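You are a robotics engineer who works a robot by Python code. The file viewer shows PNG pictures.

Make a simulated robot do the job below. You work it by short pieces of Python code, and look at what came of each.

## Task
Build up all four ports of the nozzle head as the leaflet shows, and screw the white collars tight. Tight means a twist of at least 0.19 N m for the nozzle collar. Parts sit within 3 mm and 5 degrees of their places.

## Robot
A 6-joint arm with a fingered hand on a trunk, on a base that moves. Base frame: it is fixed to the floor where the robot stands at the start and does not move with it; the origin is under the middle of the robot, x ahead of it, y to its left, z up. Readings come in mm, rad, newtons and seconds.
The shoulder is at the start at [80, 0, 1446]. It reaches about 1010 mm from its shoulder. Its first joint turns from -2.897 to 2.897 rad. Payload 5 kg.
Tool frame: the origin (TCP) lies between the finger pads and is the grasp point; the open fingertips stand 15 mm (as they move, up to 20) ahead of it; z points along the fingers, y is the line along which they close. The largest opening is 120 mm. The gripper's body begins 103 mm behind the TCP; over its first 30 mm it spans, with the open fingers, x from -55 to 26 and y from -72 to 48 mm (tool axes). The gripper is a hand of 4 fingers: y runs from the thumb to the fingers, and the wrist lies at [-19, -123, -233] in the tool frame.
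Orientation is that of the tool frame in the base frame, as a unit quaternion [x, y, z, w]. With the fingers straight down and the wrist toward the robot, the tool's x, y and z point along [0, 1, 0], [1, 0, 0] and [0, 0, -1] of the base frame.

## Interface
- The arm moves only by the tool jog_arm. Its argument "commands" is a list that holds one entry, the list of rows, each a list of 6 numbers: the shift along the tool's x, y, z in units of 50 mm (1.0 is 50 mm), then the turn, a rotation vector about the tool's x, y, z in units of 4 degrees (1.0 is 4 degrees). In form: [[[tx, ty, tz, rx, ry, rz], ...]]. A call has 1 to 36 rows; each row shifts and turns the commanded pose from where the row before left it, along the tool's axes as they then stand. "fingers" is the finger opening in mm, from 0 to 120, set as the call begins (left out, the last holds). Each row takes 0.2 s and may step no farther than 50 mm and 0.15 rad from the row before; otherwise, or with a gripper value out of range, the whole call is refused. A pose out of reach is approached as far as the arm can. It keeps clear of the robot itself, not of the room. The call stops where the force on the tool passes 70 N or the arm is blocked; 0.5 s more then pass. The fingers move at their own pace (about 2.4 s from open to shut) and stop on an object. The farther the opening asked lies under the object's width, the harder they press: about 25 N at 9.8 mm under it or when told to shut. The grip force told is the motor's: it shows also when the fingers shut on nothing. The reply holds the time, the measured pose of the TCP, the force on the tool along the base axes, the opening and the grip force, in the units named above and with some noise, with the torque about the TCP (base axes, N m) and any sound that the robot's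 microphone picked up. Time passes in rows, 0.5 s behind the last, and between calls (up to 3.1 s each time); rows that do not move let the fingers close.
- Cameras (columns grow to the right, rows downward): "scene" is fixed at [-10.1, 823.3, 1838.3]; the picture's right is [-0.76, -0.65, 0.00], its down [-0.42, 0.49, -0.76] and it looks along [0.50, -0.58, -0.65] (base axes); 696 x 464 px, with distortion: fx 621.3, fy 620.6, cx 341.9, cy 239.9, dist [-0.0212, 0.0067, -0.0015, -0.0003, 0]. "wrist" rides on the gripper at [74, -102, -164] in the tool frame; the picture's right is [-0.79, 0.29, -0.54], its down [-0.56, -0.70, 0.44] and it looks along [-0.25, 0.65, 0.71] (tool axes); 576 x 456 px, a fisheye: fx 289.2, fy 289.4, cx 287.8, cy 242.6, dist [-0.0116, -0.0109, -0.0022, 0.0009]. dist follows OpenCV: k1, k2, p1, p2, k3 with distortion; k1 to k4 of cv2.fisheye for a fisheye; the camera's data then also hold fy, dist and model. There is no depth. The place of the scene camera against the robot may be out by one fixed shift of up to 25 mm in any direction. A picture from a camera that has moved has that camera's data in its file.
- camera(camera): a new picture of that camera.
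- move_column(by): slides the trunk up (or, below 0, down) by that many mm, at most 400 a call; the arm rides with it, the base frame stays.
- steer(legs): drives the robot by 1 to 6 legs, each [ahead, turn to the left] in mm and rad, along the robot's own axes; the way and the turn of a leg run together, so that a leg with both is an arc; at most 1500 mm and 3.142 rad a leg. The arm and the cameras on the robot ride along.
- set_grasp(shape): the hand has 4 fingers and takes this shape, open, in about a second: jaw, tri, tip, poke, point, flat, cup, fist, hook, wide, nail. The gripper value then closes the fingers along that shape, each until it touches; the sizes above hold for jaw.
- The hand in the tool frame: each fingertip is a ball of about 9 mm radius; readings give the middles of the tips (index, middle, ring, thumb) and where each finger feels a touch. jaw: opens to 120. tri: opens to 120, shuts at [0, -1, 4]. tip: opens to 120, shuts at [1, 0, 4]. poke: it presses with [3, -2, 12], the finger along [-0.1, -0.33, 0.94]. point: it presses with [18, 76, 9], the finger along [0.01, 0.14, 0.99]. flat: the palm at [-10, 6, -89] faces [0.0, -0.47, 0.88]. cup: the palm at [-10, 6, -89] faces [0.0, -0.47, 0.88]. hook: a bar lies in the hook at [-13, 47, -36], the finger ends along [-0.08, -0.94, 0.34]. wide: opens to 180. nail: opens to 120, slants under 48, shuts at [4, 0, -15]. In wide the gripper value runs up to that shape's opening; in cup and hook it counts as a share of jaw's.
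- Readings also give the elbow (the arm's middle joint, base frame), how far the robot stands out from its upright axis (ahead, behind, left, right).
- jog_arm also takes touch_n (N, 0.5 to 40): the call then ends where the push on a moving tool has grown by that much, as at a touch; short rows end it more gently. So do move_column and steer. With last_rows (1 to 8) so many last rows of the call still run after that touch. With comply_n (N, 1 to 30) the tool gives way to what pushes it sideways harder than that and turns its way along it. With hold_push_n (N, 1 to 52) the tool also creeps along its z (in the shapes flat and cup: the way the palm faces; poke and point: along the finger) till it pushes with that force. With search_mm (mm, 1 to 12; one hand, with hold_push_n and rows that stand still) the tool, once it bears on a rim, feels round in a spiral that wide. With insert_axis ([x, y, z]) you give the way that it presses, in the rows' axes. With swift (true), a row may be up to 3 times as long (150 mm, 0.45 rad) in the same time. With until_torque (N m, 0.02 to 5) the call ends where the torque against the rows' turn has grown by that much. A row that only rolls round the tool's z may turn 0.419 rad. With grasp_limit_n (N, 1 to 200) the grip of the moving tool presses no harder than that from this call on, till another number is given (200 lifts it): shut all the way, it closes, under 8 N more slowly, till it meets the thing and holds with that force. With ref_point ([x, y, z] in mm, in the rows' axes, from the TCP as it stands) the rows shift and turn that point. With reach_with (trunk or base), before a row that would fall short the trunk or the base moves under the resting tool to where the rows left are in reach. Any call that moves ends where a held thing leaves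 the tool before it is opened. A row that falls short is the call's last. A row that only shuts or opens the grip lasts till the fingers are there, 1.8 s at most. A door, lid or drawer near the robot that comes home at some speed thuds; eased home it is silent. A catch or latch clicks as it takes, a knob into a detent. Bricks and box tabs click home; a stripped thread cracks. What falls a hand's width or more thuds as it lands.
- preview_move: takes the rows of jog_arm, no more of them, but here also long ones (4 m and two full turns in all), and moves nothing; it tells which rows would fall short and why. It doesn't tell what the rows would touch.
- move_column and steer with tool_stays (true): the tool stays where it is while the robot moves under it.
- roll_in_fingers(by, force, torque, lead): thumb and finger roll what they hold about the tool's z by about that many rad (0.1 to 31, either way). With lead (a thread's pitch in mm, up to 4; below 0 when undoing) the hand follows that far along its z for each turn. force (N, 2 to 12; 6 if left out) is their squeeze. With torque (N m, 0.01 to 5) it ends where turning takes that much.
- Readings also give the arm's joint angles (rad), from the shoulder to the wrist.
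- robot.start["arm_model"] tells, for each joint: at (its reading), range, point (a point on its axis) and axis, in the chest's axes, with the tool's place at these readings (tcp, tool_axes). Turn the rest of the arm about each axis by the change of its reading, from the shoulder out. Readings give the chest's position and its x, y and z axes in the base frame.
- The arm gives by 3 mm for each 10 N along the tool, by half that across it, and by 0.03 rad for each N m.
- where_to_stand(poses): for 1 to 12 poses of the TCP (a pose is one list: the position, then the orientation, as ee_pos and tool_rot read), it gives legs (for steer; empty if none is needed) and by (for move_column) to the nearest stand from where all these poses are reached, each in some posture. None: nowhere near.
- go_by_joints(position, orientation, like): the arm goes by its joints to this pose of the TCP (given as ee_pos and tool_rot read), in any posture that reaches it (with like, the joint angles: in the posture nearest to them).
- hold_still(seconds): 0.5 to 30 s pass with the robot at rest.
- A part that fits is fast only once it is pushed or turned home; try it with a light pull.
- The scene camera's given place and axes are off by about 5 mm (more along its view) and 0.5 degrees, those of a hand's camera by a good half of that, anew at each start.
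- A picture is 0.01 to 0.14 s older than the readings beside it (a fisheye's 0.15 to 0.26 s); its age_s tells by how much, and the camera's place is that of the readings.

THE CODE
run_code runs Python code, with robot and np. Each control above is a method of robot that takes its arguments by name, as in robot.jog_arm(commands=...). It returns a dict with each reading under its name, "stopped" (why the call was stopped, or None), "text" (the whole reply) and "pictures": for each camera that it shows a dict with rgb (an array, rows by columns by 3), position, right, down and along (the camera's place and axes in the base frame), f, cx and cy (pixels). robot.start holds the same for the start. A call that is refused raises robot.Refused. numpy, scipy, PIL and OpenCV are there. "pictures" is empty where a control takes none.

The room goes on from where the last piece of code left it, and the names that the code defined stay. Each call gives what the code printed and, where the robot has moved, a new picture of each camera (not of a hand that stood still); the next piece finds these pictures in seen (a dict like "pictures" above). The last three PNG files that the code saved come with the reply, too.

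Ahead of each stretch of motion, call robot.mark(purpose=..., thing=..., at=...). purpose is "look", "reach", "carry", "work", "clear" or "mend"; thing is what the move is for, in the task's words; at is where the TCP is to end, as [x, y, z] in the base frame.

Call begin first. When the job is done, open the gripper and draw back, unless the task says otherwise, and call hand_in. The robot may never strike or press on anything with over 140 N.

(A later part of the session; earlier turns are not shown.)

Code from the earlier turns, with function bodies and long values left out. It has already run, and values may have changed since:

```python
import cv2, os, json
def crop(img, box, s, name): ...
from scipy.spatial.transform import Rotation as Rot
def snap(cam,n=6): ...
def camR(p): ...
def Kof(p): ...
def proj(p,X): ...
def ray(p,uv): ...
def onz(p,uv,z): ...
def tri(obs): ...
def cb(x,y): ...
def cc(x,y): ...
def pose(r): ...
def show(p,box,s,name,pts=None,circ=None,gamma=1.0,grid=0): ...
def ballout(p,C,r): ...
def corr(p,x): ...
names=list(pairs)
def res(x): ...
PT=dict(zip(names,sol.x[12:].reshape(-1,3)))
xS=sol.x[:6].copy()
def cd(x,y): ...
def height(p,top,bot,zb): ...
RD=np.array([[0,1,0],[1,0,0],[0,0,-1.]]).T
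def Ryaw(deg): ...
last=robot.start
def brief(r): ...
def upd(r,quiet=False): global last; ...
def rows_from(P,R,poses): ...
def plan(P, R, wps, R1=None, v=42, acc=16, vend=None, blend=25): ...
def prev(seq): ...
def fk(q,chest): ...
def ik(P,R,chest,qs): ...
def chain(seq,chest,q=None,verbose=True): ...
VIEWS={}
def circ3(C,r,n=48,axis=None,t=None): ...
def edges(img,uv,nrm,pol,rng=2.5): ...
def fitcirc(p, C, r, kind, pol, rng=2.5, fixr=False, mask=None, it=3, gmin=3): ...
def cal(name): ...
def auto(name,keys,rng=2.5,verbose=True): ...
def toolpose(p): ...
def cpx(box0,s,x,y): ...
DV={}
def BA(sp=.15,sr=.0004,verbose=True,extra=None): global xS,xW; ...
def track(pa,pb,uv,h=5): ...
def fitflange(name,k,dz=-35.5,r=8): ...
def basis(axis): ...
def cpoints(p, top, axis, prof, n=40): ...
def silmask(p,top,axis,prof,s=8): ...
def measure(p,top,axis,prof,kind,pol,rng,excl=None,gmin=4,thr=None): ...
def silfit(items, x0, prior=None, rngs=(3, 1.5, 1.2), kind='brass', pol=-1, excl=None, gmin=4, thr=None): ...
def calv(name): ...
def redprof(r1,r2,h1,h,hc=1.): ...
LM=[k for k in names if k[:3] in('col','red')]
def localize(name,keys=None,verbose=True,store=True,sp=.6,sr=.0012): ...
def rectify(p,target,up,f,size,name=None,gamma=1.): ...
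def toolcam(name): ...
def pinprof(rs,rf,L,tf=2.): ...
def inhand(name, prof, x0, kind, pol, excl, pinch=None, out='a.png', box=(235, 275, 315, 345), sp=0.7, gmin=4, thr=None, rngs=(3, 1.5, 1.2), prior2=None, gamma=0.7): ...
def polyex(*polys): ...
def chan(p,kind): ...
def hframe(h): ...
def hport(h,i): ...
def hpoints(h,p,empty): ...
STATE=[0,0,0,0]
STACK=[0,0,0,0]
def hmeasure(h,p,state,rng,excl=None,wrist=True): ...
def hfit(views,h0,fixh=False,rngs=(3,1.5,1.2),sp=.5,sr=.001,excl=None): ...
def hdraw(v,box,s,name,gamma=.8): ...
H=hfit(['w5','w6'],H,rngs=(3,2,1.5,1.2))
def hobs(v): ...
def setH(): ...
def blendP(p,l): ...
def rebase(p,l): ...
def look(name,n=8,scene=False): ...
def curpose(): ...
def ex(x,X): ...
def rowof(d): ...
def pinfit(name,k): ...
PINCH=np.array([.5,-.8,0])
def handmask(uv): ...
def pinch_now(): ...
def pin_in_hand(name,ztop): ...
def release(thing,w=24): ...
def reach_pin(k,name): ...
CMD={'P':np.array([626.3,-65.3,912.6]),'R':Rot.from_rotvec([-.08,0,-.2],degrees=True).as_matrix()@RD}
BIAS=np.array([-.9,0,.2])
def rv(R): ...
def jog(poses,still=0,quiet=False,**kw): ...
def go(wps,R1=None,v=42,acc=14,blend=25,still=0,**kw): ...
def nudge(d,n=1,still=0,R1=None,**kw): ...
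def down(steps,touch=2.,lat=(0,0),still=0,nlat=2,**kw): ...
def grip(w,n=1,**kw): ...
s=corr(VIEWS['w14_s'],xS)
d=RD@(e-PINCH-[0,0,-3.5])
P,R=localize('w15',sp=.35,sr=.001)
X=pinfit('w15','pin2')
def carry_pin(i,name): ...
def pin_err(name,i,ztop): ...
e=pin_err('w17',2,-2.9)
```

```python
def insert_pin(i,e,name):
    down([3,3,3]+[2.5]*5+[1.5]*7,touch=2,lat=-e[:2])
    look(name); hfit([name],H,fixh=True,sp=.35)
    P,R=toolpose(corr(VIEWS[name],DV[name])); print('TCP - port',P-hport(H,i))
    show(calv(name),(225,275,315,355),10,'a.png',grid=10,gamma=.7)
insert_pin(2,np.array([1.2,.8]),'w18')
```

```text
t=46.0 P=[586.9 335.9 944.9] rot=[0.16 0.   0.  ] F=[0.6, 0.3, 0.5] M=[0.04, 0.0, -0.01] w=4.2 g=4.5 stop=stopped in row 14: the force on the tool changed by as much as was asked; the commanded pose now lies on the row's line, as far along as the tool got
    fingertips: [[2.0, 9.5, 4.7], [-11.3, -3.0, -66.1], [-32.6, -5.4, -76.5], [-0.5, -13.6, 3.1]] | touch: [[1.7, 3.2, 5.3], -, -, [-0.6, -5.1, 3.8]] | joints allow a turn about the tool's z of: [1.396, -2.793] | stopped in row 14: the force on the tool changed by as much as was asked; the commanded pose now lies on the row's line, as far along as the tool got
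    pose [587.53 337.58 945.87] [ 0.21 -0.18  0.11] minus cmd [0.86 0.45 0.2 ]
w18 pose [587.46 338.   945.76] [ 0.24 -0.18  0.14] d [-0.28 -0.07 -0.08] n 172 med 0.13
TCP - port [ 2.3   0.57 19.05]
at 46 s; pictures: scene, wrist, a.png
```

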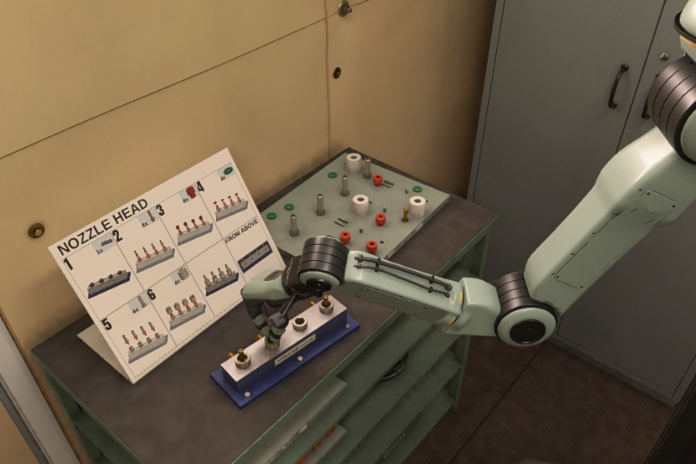

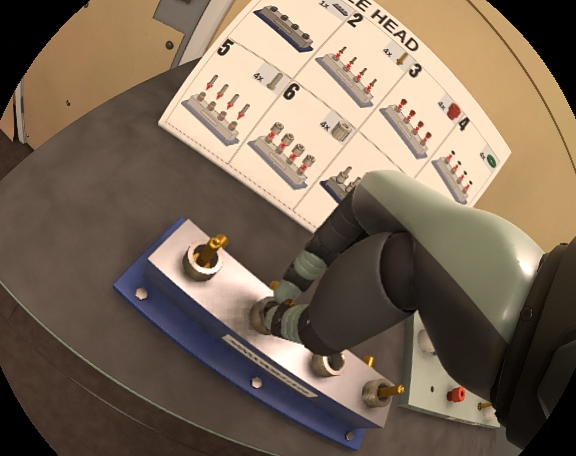

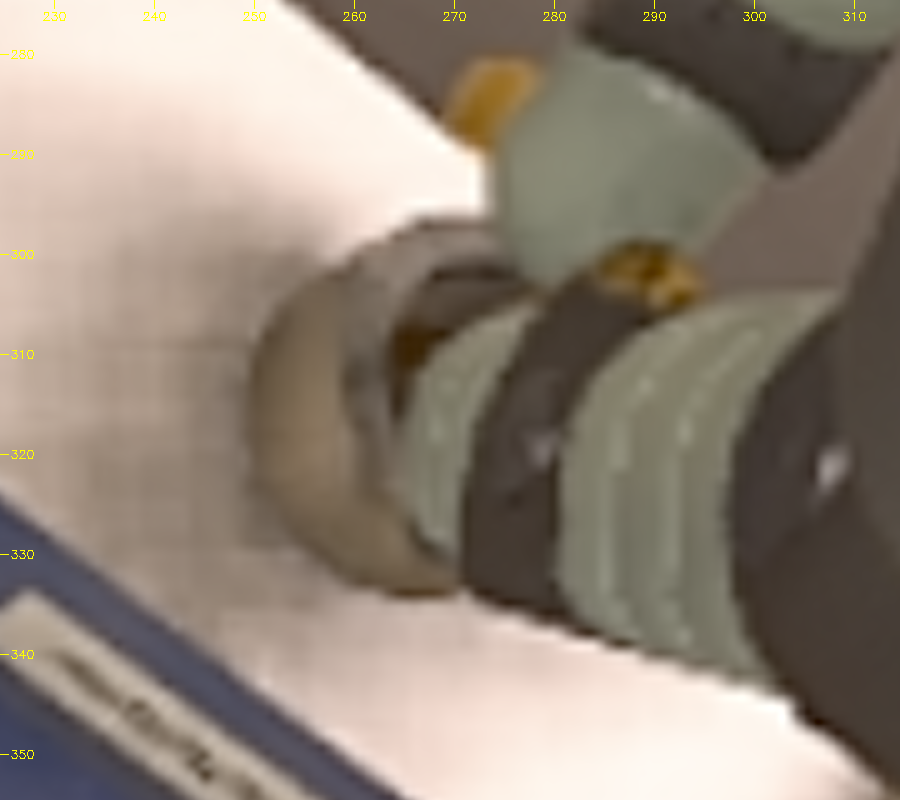

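```python
release('brass pin'); STATE[2]=1; STACK[2]=21.5
CMD['R']=Rot.from_rotvec([0,0,-.15],degrees=True).as_matrix()@RD; CMD['P']=curpose()[0]-BIAS*.5
e=reach_pin('pin3','w19')
```

```text
t=47.7 P=[588.9 335.8 945.5] rot=[0.16 0.   0.  ] F=[0.5, 0.1, 0.0] M=[-0.02, -0.01, 0.01] w=24.2 g=0.0 stop=None
    mean force: [-0.11, -0.04, 0.2] | fingertips: [[1.1, 20.7, 4.9], [-11.2, -2.7, -56.8], [-34.1, -7.8, -65.8], [0.1, -22.3, 3.2]] | joints allow a turn about the tool's z of: [1.396, -2.793]
    pose [588.35 336.75 946.11] [ 0.04 -0.13  0.04] minus cmd [ 1.68 -0.38  0.43]
t=51.8 P=[ 637.3 -166.2  911. ] rot=[0.16 0.   0.  ] F=[-0.9, -0.5, -0.1] M=[0.01, 0.02, -0.01] w=24.2 g=0.1 stop=None
    mean force: [-0.19, -0.04, -0.33] | fingertips: [[1.1, 20.7, 4.9], [-11.7, -3.8, -56.2], [-34.1, -7.8, -65.8], [0.1, -22.3, 3.2]] | joints allow a turn about the tool's z of: [2.269, -2.094]
    pose [ 636.66 -165.8   911.4 ] [ 0.18 -0.24  0.13] minus cmd [ 1.57 -0.21 -1.52]
w19 loc [ 636.72 -165.33  911.11] [ 0.24 -0.19  0.13] n 5 rms 0.07
pin3 fit [ 633.61 -165.97] was [ 633.38 -165.09  916.62] rms 0.37 n 54
pin in tool [-0.62 -3.09 -5.53] by world point [ 0.27 -3.32 -5.52]
at 52 s; pictures: scene, wrist, a.png, b.png
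```

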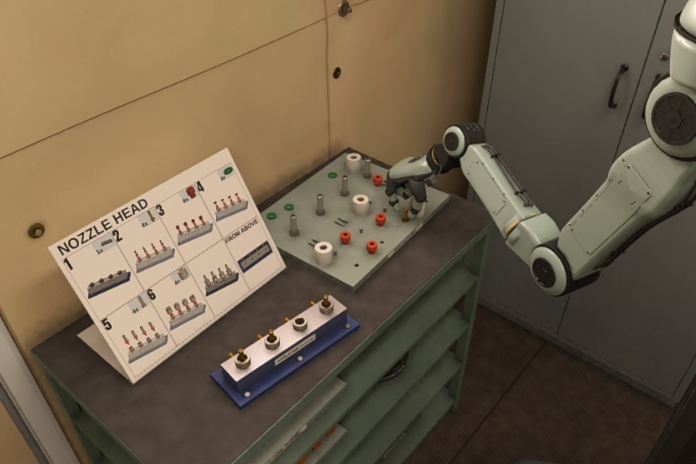

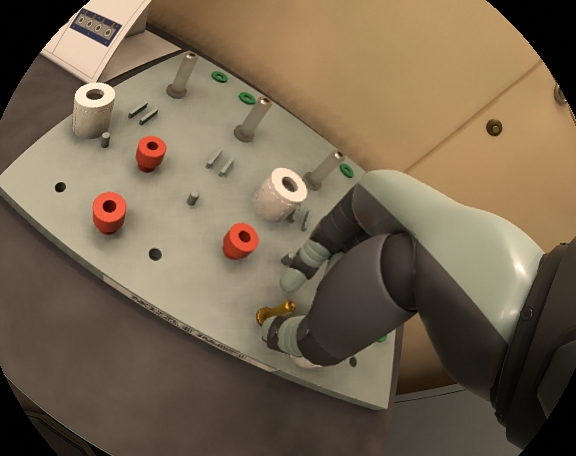

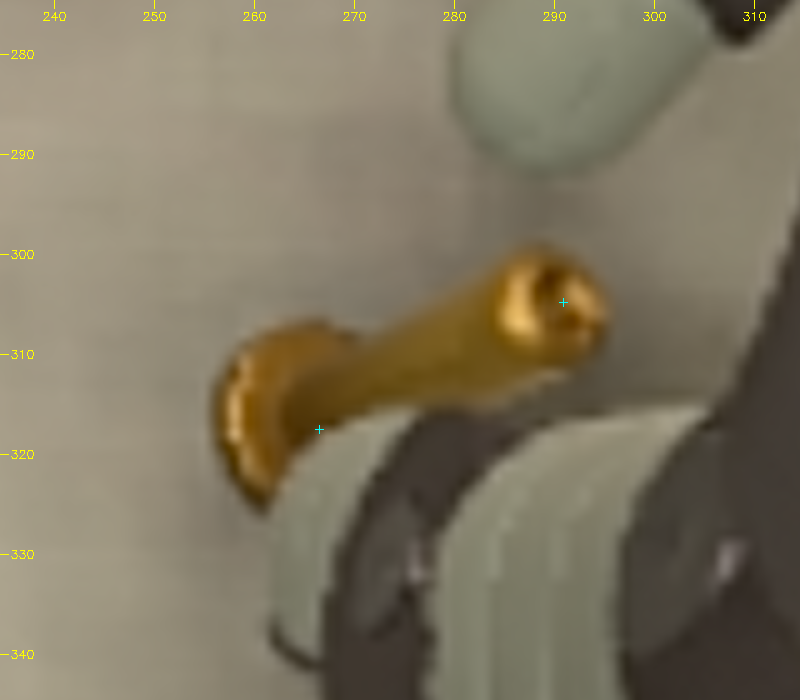

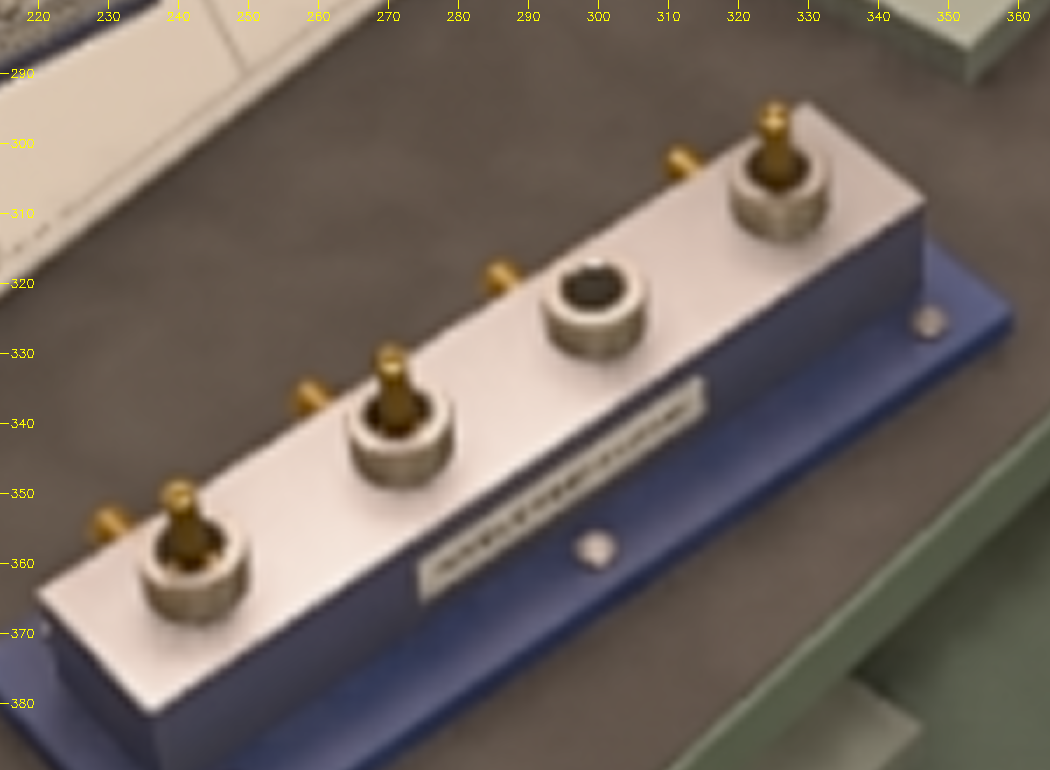

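```python
PINCH=np.array([.2,-1.4,0])
d=RD@(np.array([0,-3.2,-5.5])-PINCH-[0,0,-4]); print(d)
nudge(d,n=1,still=5,fingers=0,grasp_limit_n=5)
look('w20'); P,R=localize('w20',sp=.35,sr=.001); print(R.T@(PT['pin3']-P)); zt=(R.T@(PT['pin3']-P))[2]
show(calv('w20'),(235,275,315,345),10,'b.png',grid=10,gamma=.8)
assert last['gripper_force']>2 and 'touch' in last
CMD['R']=RD.copy(); CMD['P']=curpose()[0]-BIAS*.5
carry_pin(1,'w21'); e=pin_err('w21',1,zt)
show(corr(VIEWS['w21_s'],xS),(265,280,330,340),14,'c.png',grid=10,gamma=.7)
```

```text
[-1.8 -0.2  1.5]
t=53.5 P=[ 634.4 -166.1  913.7] rot=[0.16 0.   0.  ] F=[0.5, 0.8, 0.0] M=[0.01, -0.01, -0.03] w=0.4 g=5.1 stop=None
    mean force: [-0.25, 0.28, 0.42] | fingertips: [[2.1, 9.4, 5.6], [-12.1, -3.5, -61.2], [-33.5, -7.9, -71.0], [0.0, -12.8, 3.6]] | touch: [[0.9, 2.8, 5.4], -, -, [-0.9, -5.9, 4.0]] | joints allow a turn about the tool's z of: [2.269, -2.094]
    pose [ 634.26 -165.38  913.78] [ 0.1  -0.11  0.07] minus cmd [ 0.97  0.41 -0.64]
w20 loc [ 634.04 -165.36  913.26] [ 0.14 -0.06  0.07] n 5 rms 0.05
[ 0.28 -0.66 -3.36]
t=57.4 P=[574.8 268.9 971. ] rot=[0.16 0.   0.  ] F=[-0.5, 0.4, 0.5] M=[0.02, 0.03, 0.0] w=0.5 g=4.9 stop=None
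    mean force: [0.19, -0.11, -0.33] | fingertips: [[1.9, 10.2, 6.4], [-12.0, -3.3, -67.4], [-33.4, -7.3, -76.5], [0.0, -12.8, 3.6]] | touch: [[-0.5, 2.6, 4.5], -, -, [-0.9, -4.7, 3.9]] | joints allow a turn about the tool's z of: [1.047, -2.094]
    pose [574.67 270.25 972.3 ] [ 0.23 -0.22  0.15] minus cmd [-3.63 -0.24 -0.7 ]
w21 pose [574.12 270.49 972.38] [ 0.23 -0.19  0.16] d [-0.24  0.16 -0.46] n 199 med 0.12
pinch [ 0.12 -1.18  4.6 ]
w21 top [-1.32 -0.33 -3.81] bottom [ 0.54 -3.99 32.56] lean deg [ 2.93 -5.77] rms 0.48 n 39
flange - port [-5.36  1.16 13.1 ]
at 57 s; pictures: scene, wrist, b.png, a.png, c.png
```

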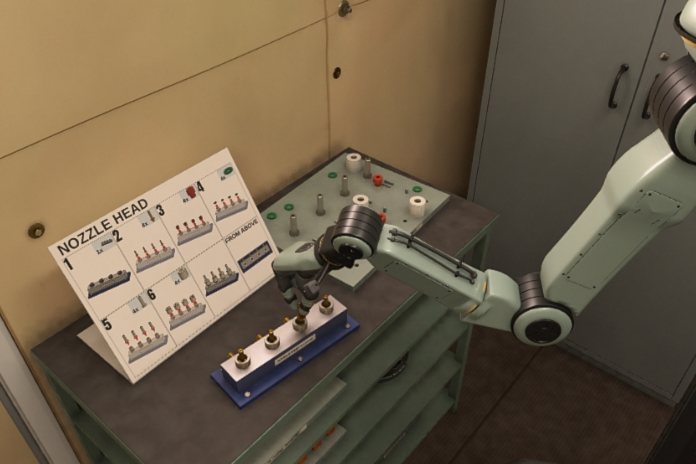

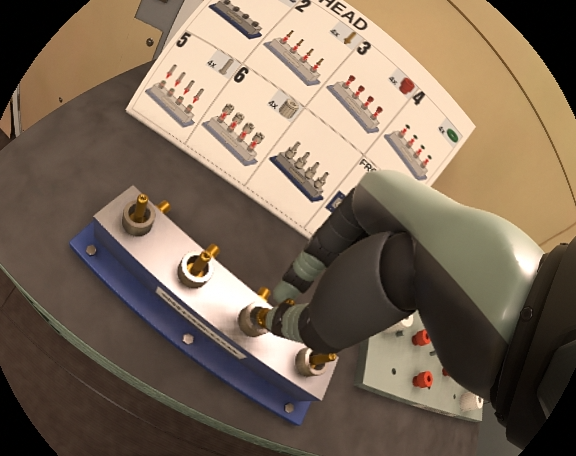

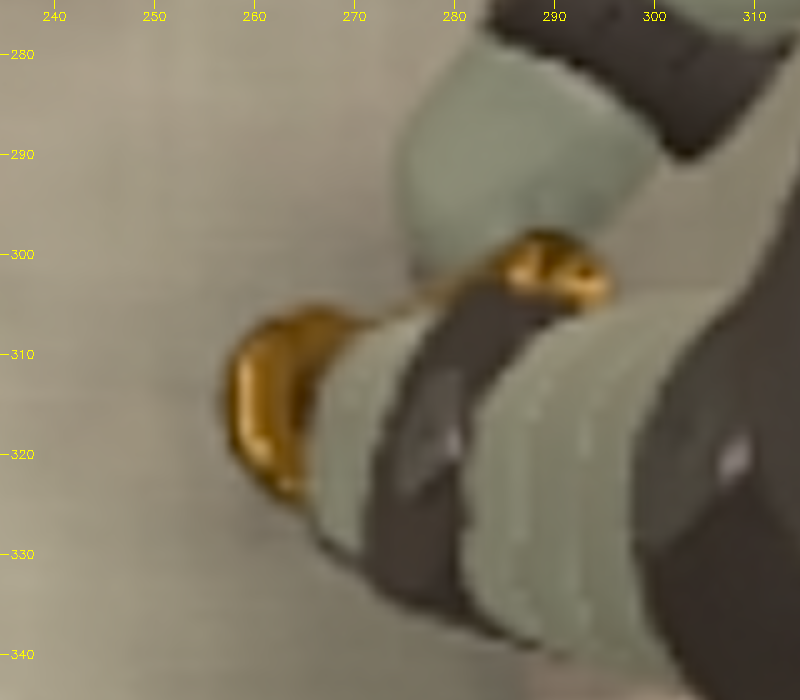

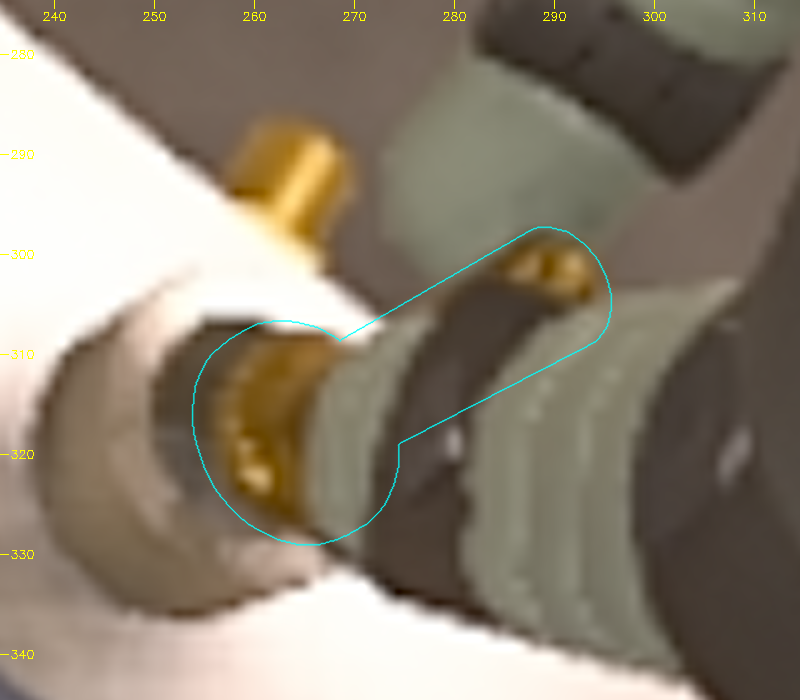

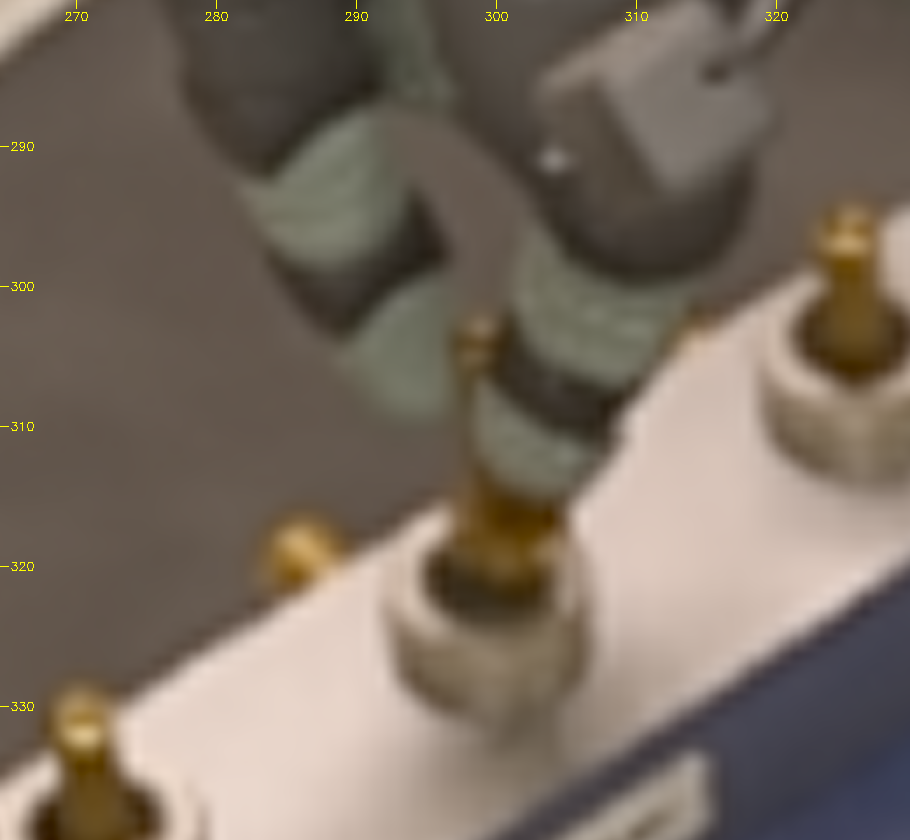

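```python
def rebase_cmd():
    P,R=curpose(); CMD['P']=P-BIAS*.5; CMD['R']=R.copy()
def insert_pin(i,e,name):
    down([1,2,3,3]+[2.5]*5+[1.5]*7,touch=2,lat=-e[:2])
    look(name); hfit([name],H,fixh=True,sp=.35)
    P,R=toolpose(corr(VIEWS[name],DV[name])); print('TCP - port',P-hport(H,i))
    show(calv(name),(225,275,315,355),10,'a.png',grid=10,gamma=.7)
rebase_cmd()
insert_pin(1,np.array([-4.5,-.1]),'w22')
```

```text
t=60.9 P=[577.5 273.1 945.2] rot=[0.16 0.   0.  ] F=[0.7, 0.1, 0.3] M=[0.01, -0.01, -0.02] w=0.4 g=5.5 stop=stopped in row 15: the force on the tool changed by as much as was asked; the commanded pose now lies on the row's line, as far along as the tool got
    fingertips: [[1.9, 10.2, 6.4], [-12.0, -3.3, -67.4], [-33.1, -5.9, -75.9], [0.0, -12.8, 3.6]] | touch: [[0.8, 3.3, 5.1], -, -, [-1.3, -5.4, 4.0]] | joints allow a turn about the tool's z of: [1.047, -2.443] | stopped in row 15: the force on the tool changed by as much as was asked; the commanded pose now lies on the row's line, as far along as the tool got
    pose [578.76 271.91 945.63] [ 0.03 -0.2   0.17] minus cmd [-0.86  1.56  0.2 ]
w22 pose [578.87 272.33 945.68] [ 0.12 -0.23  0.11] d [-0.11 -0.26 -0.08] n 173 med 0.12
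TCP - port [ 3.27  2.34 18.98]
at 61 s; pictures: scene, wrist, a.png
```

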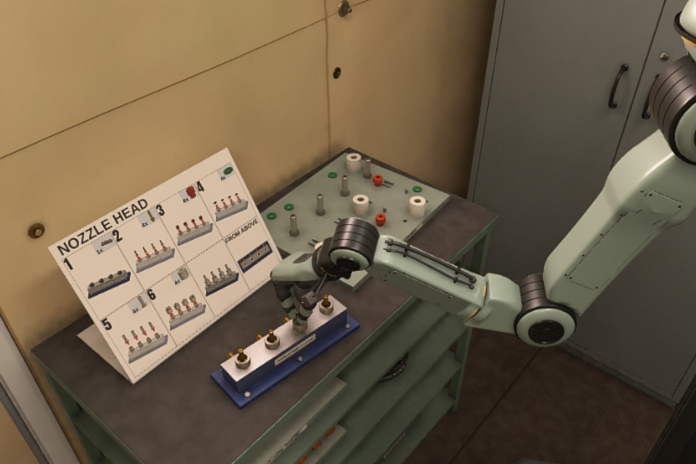

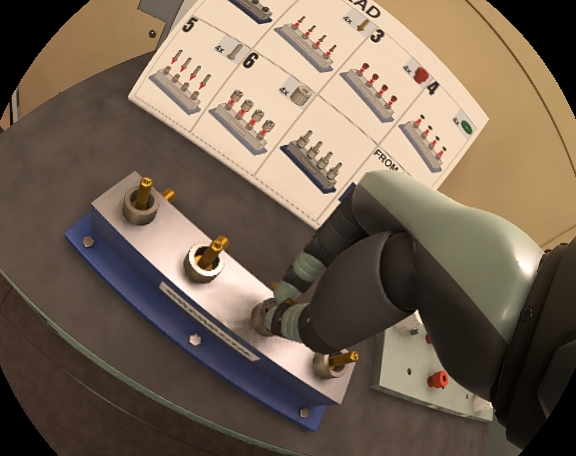

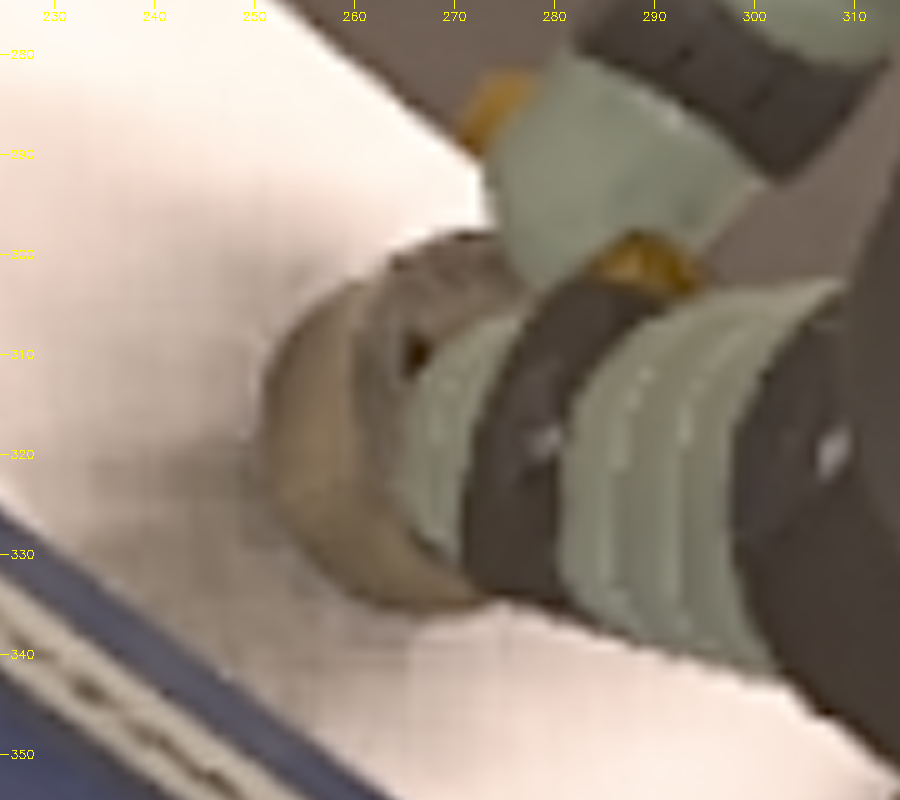

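```python
release('brass pin',w=38); STATE[1]=1; STACK[1]=21.5
look('w23'); hfit(['w23'],H,fixh=True,sp=.35)
RPINCH=np.array([.4,-1.0,0])
def reach_red(k,name,R1=RD,via=None):
    tg=PT[k]-R1@(RPINCH+[0,0,-1.5]); robot.mark(purpose='reach',thing='red piece',at=[float(v) for v in tg])
    rebase_cmd(); P=CMD['P']+BIAS
    go([P+[0,0,38]]+(via or [])+[tg+[0,0,62],tg+[0,0,20]],R1,still=3,blend=24,acc=13)
    look(name,scene=True); P,R=localize(name,sp=.35,sr=.001); print('red in tool',R.T@(PT[k]-P))
    show(corr(VIEWS[name+'_s'],xS),(215,280,365,390),7,'b.png',grid=10,gamma=.8)
    return tg-P
d=reach_red('red2','w24')
show(calv('w24'),(215,255,335,365),8,'a.png',pts=proj(calv('w24'),PT['red2']),grid=10,gamma=.8)
show(calv('w23'),(110,165,375,385),5,'c.png',pts=proj(calv('w23'),[hport(H,i)+[0,0,21.5] for i in range(4)]),grid=10,gamma=.8)
```

```text
t=62.8 P=[577.6 273.1 945. ] rot=[0.16 0.   0.  ] F=[-0.1, -0.3, 0.0] M=[0.01, 0.01, 0.0] w=37.4 g=0.1 stop=None
    mean force: [0.02, 0.07, 0.24] | fingertips: [[-0.1, 28.6, 4.4], [-10.6, -4.3, -55.6], [-33.0, -8.7, -66.4], [-0.2, -28.5, 3.6]] | joints allow a turn about the tool's z of: [1.047, -2.443]
    pose [578.94 271.91 945.51] [ 0.04 -0.2   0.16] minus cmd [-0.68  1.56  0.08]
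w23 pose [578.89 272.42 945.51] [ 0.12 -0.21  0.13] d [-0.22 -0.19 -0.16] n 172 med 0.14
t=65.9 P=[626.4 -22.7 923.9] rot=[0.16 0.   0.  ] F=[0.0, 0.3, 0.4] M=[-0.01, 0.0, 0.03] w=37.4 g=0.0 stop=None
    mean force: [-0.17, 0.13, -0.04] | fingertips: [[-0.1, 28.6, 4.4], [-10.5, -4.7, -55.4], [-33.0, -8.7, -66.4], [-0.2, -28.5, 3.6]] | joints allow a turn about the tool's z of: [1.745, -1.92]
    pose [627.13 -22.55 923.99] [ 0.17 -0.13  0.08] minus cmd [ 0.81 -0.39  0.55]
w24 loc [627.09 -22.41 923.63] [ 0.23 -0.12  0.08] n 3 rms 0.07
red in tool [ 0.58 -2.71 18.48]
at 66 s; pictures: scene, wrist, b.png, a.png, c.png
```

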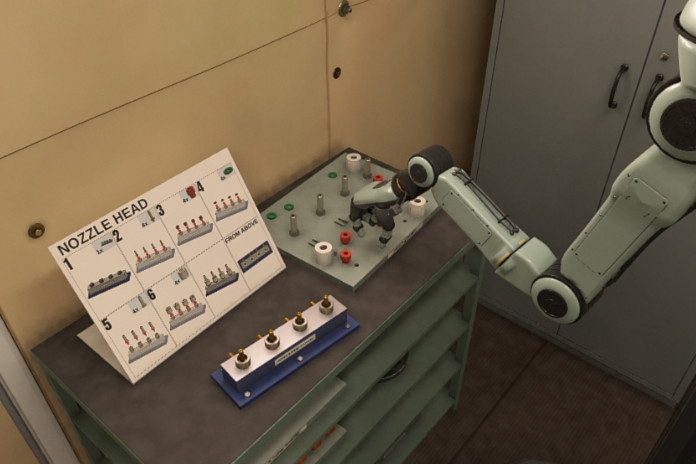

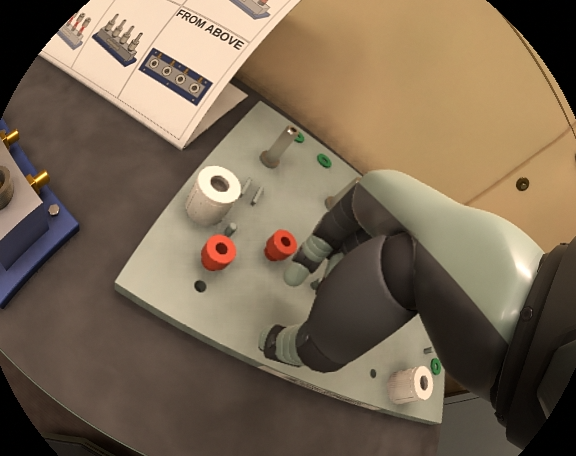

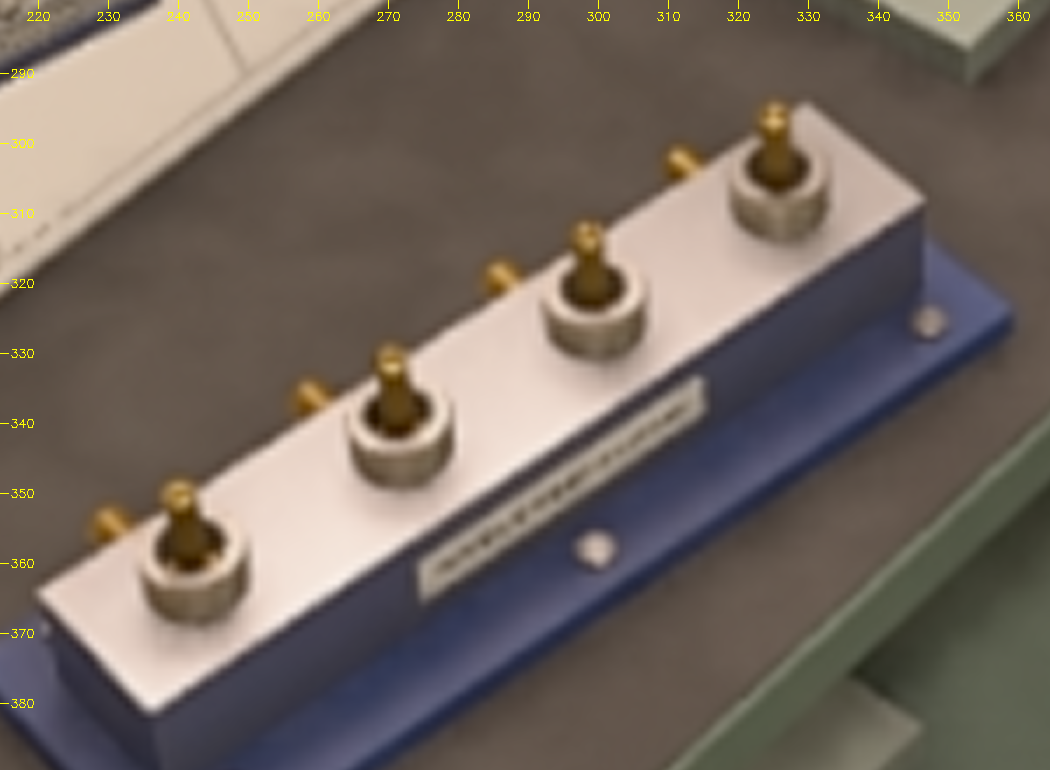

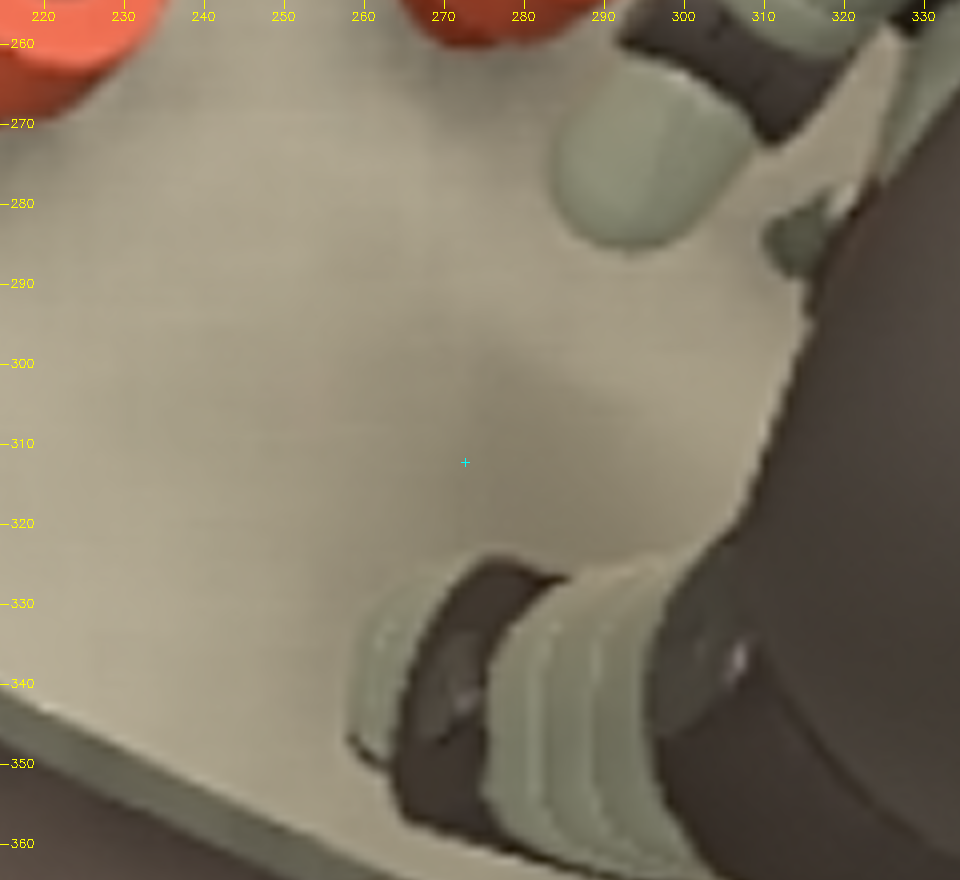

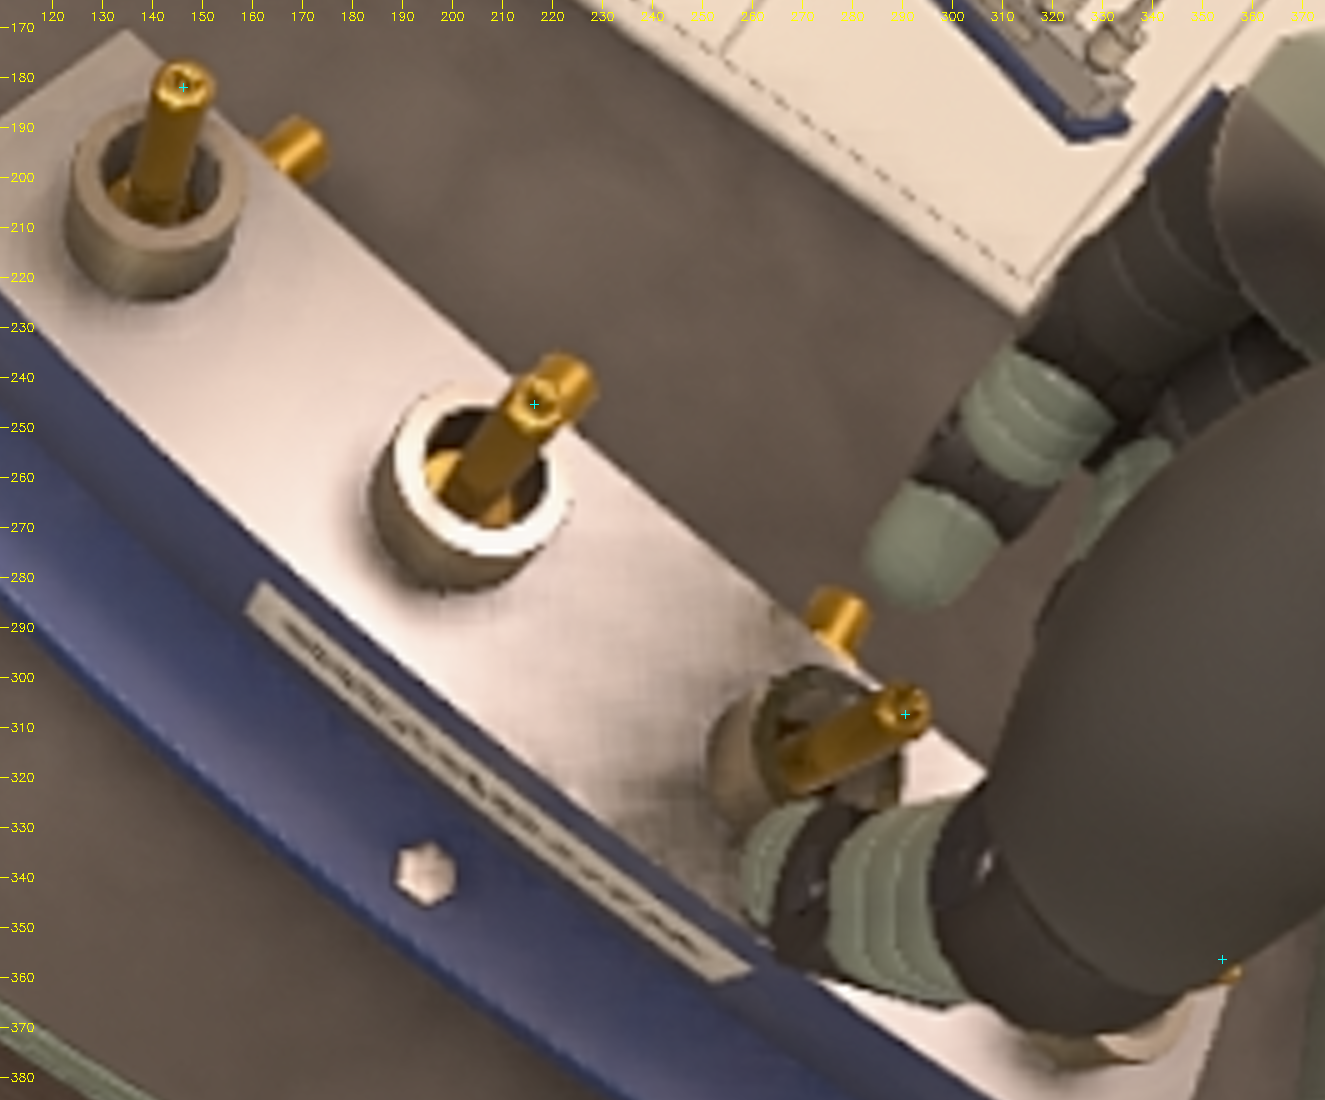

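```python
w=calv('w24'); s=corr(VIEWS['w24_s'],xS)
X=onz(w,(221.5,248),PT['red1'][2])[0]; f=fitcirc(w,X,4.9,'R',1); print(f)
fs=fitcirc(s,f['C'],4.4,'R',1); print(fs)
print(tri([(w,f['uv']),(s,fs['uv'])]))
ks2=[k for k in names if k[:3] in('col','red','rin','noz')]
show(w,(100,90,460,430),3.5,'a.png',pts=proj(w,[PT[k] for k in ks2]),grid=20)
show(s,(250,135,460,300),6,'b.png',pts=proj(s,[PT[k] for k in ks2]),grid=20)
c=calv('w23'); show(c,(370,290,500,440),7,'c.png',pts=proj(c,[PT[k] for k in ks2]),grid=20)
```

```text
{'C': array([648.27,  37.03, 905.12]), 'r': np.float64(4.957159520742441), 'uv': array([221.16, 248.06]), 'rms': np.float64(0.1711558770470652), 'n': 48}
{'C': array([649.67,  41.15, 905.12]), 'r': np.float64(4.296923858590882), 'uv': array([345.3 , 252.88]), 'rms': np.float64(0.05356935566580689), 'n': 48}
(array([652.93,  36.57, 899.44]), [array([ 0.43, -0.72]), array([0.2 , 0.22])])
at 66 s; pictures: a.png, b.png, c.png
```

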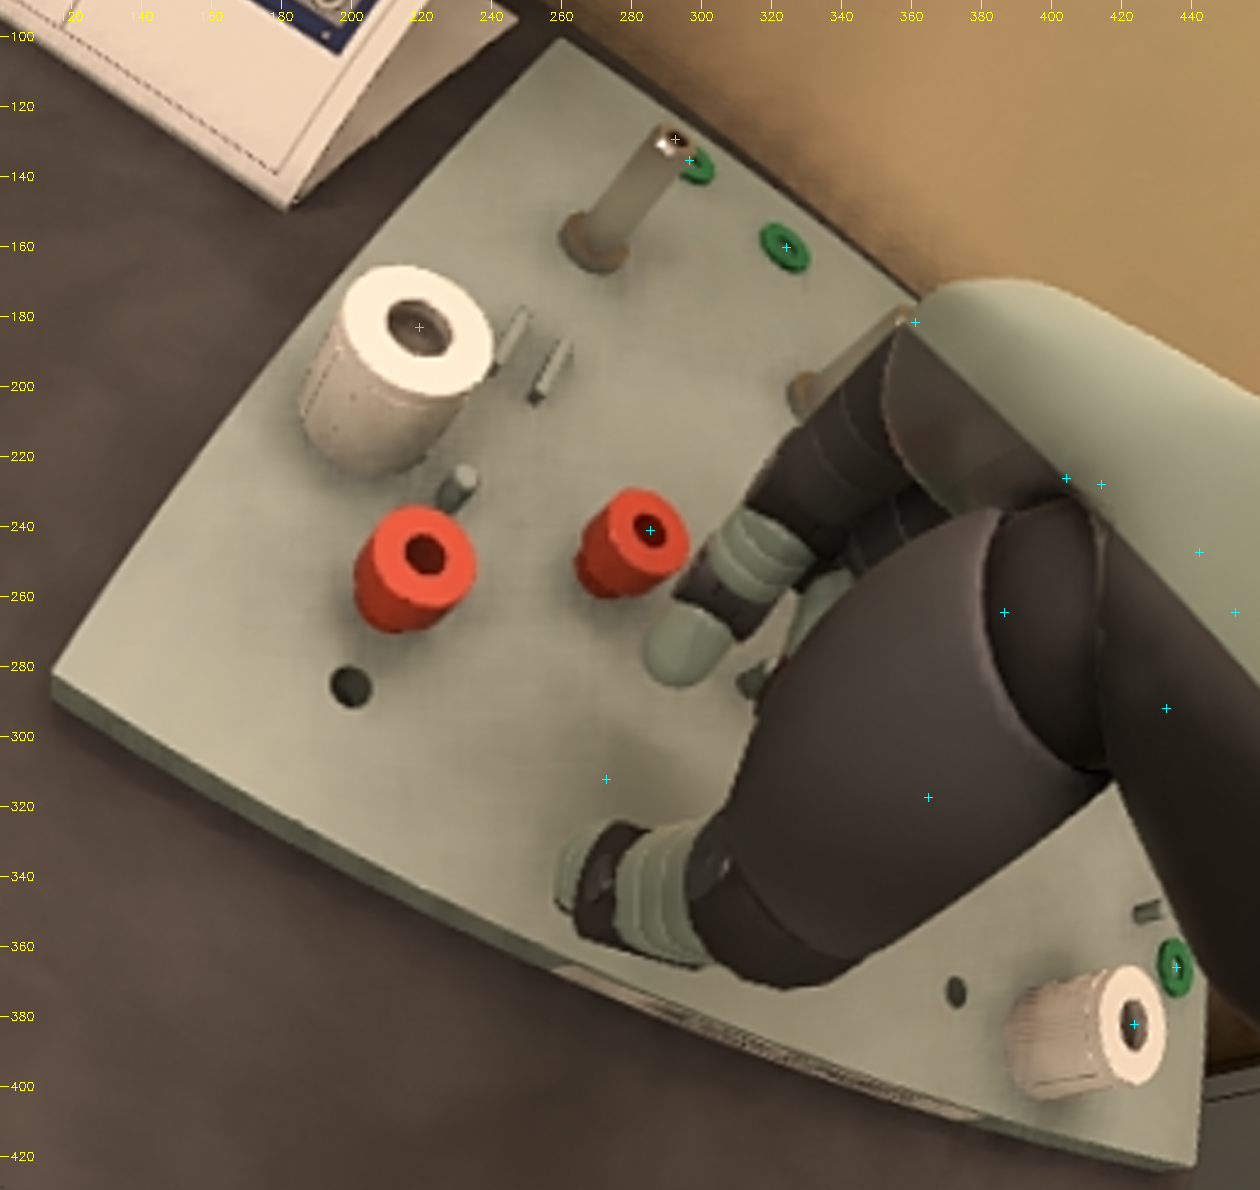

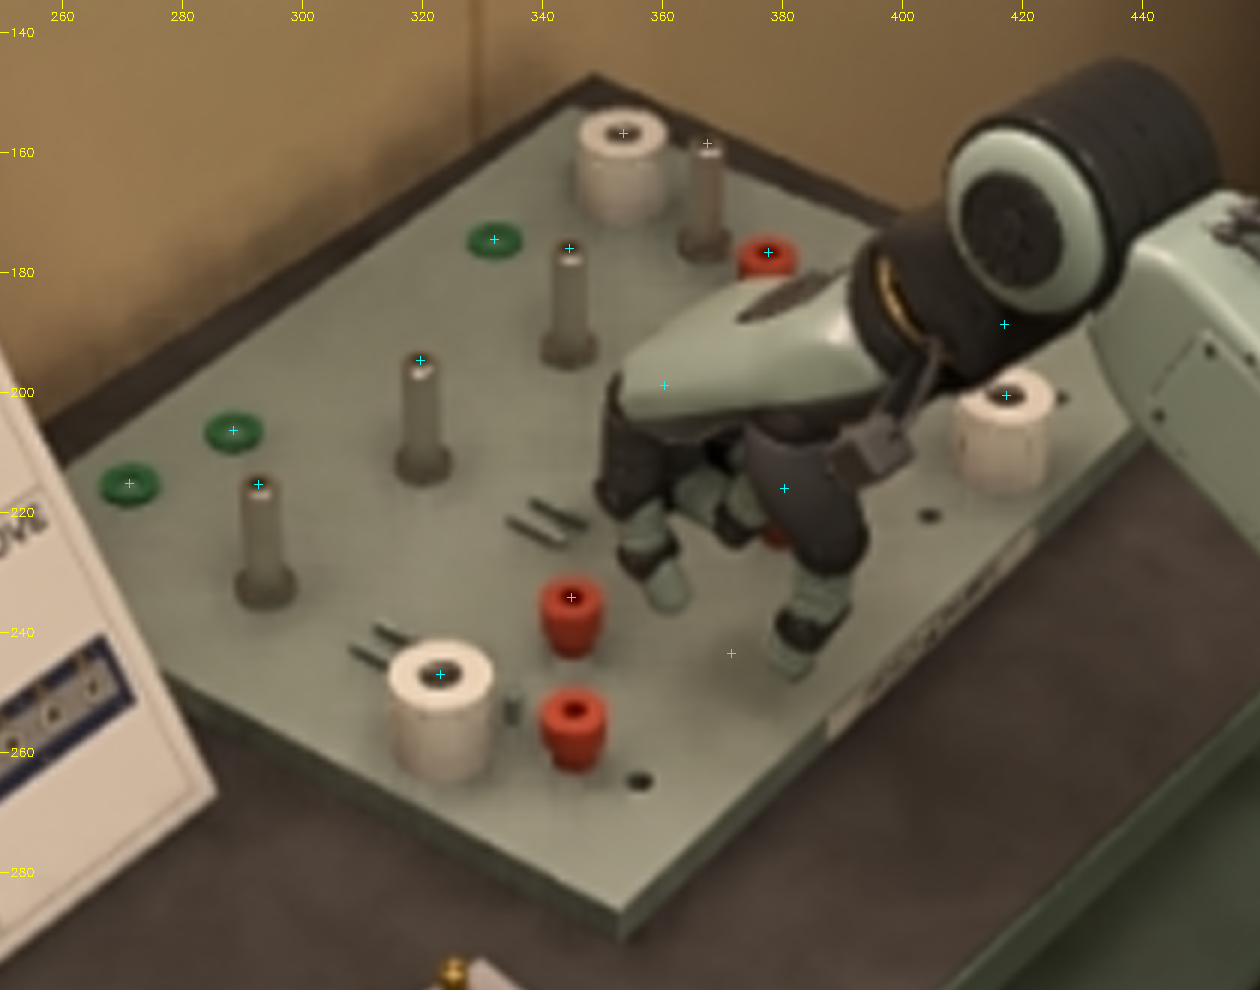

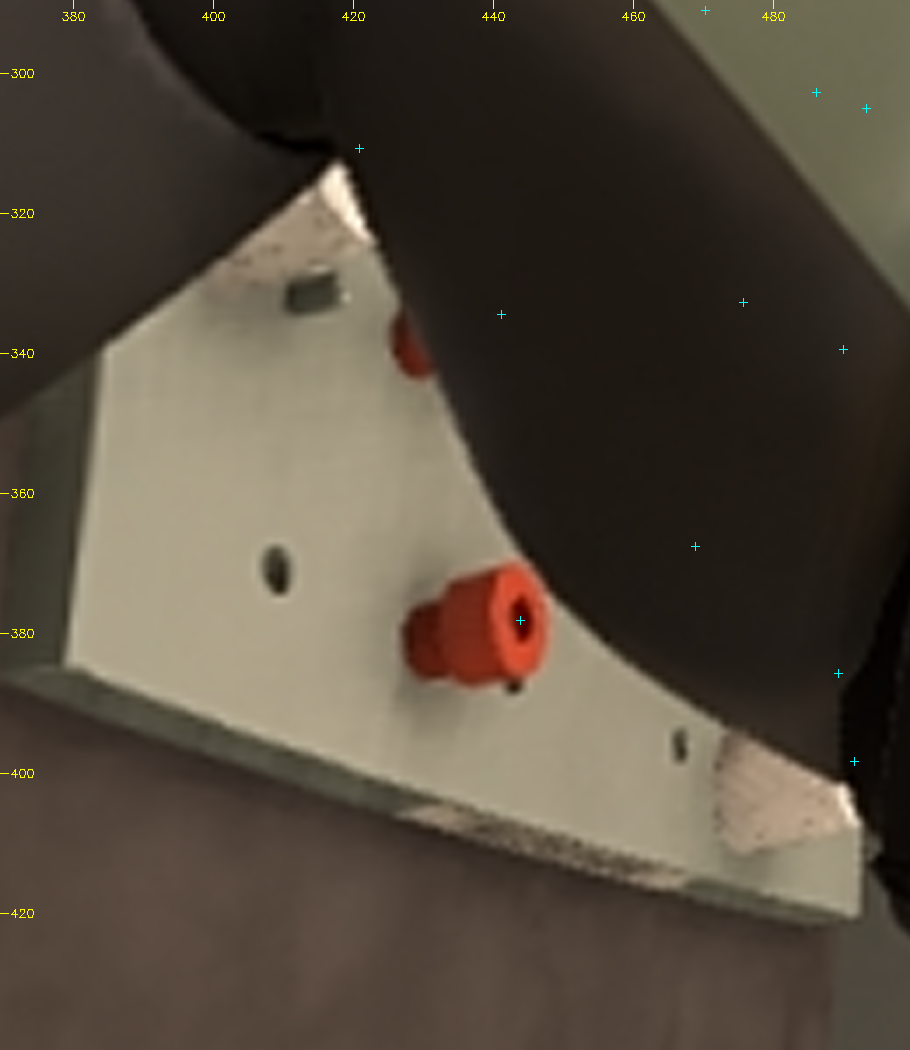

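```python
upd(robot.hold_still(seconds=1.0))
LM.remove('red2')
look('w25',scene=True); localize('w25',sp=.35,sr=.001)
w=calv('w25'); s=corr(VIEWS['w25_s'],xS)
def blobs(p,kind,thr,amin=15):
    m=(chan(p,kind)>thr).astype(np.uint8); n,l,st,c=cv2.connectedComponentsWithStats(m); return [(c[i],st[i,4]) for i in range(1,n) if st[i,4]>=amin]
for c,a in blobs(s,'red',60): print(c,a,onz(s,c,897)[0])
show(w,(100,130,340,330),5,'a.png',grid=20)
```

```text
t=66.9 P=[626.3 -22.7 923.9] rot=[0.16 0.   0.  ] F=[-0.6, 0.4, -1.2] M=[-0.01, -0.03, 0.01] w=37.4 g=0.0 stop=None
    mean force: [0.1, 0.07, -0.13] | fingertips: [[-0.1, 28.6, 4.4], [-10.5, -4.7, -55.4], [-33.0, -8.7, -66.4], [-0.2, -28.5, 3.6]]
w25 loc [626.99 -22.14 923.68] [ 0.25 -0.11  0.11] n 3 rms 0.06
[377.4  177.49] 45 [ 781.47 -248.32  897.  ]
[190.58 190.65] 43 [1115.41  103.59  897.  ]
[344.7  236.22] 86 [694.13  -9.86 897.  ]
[345.24 254.86] 102 [651.31  39.43 897.  ]
at 67 s; pictures: scene, wrist, a.png
```

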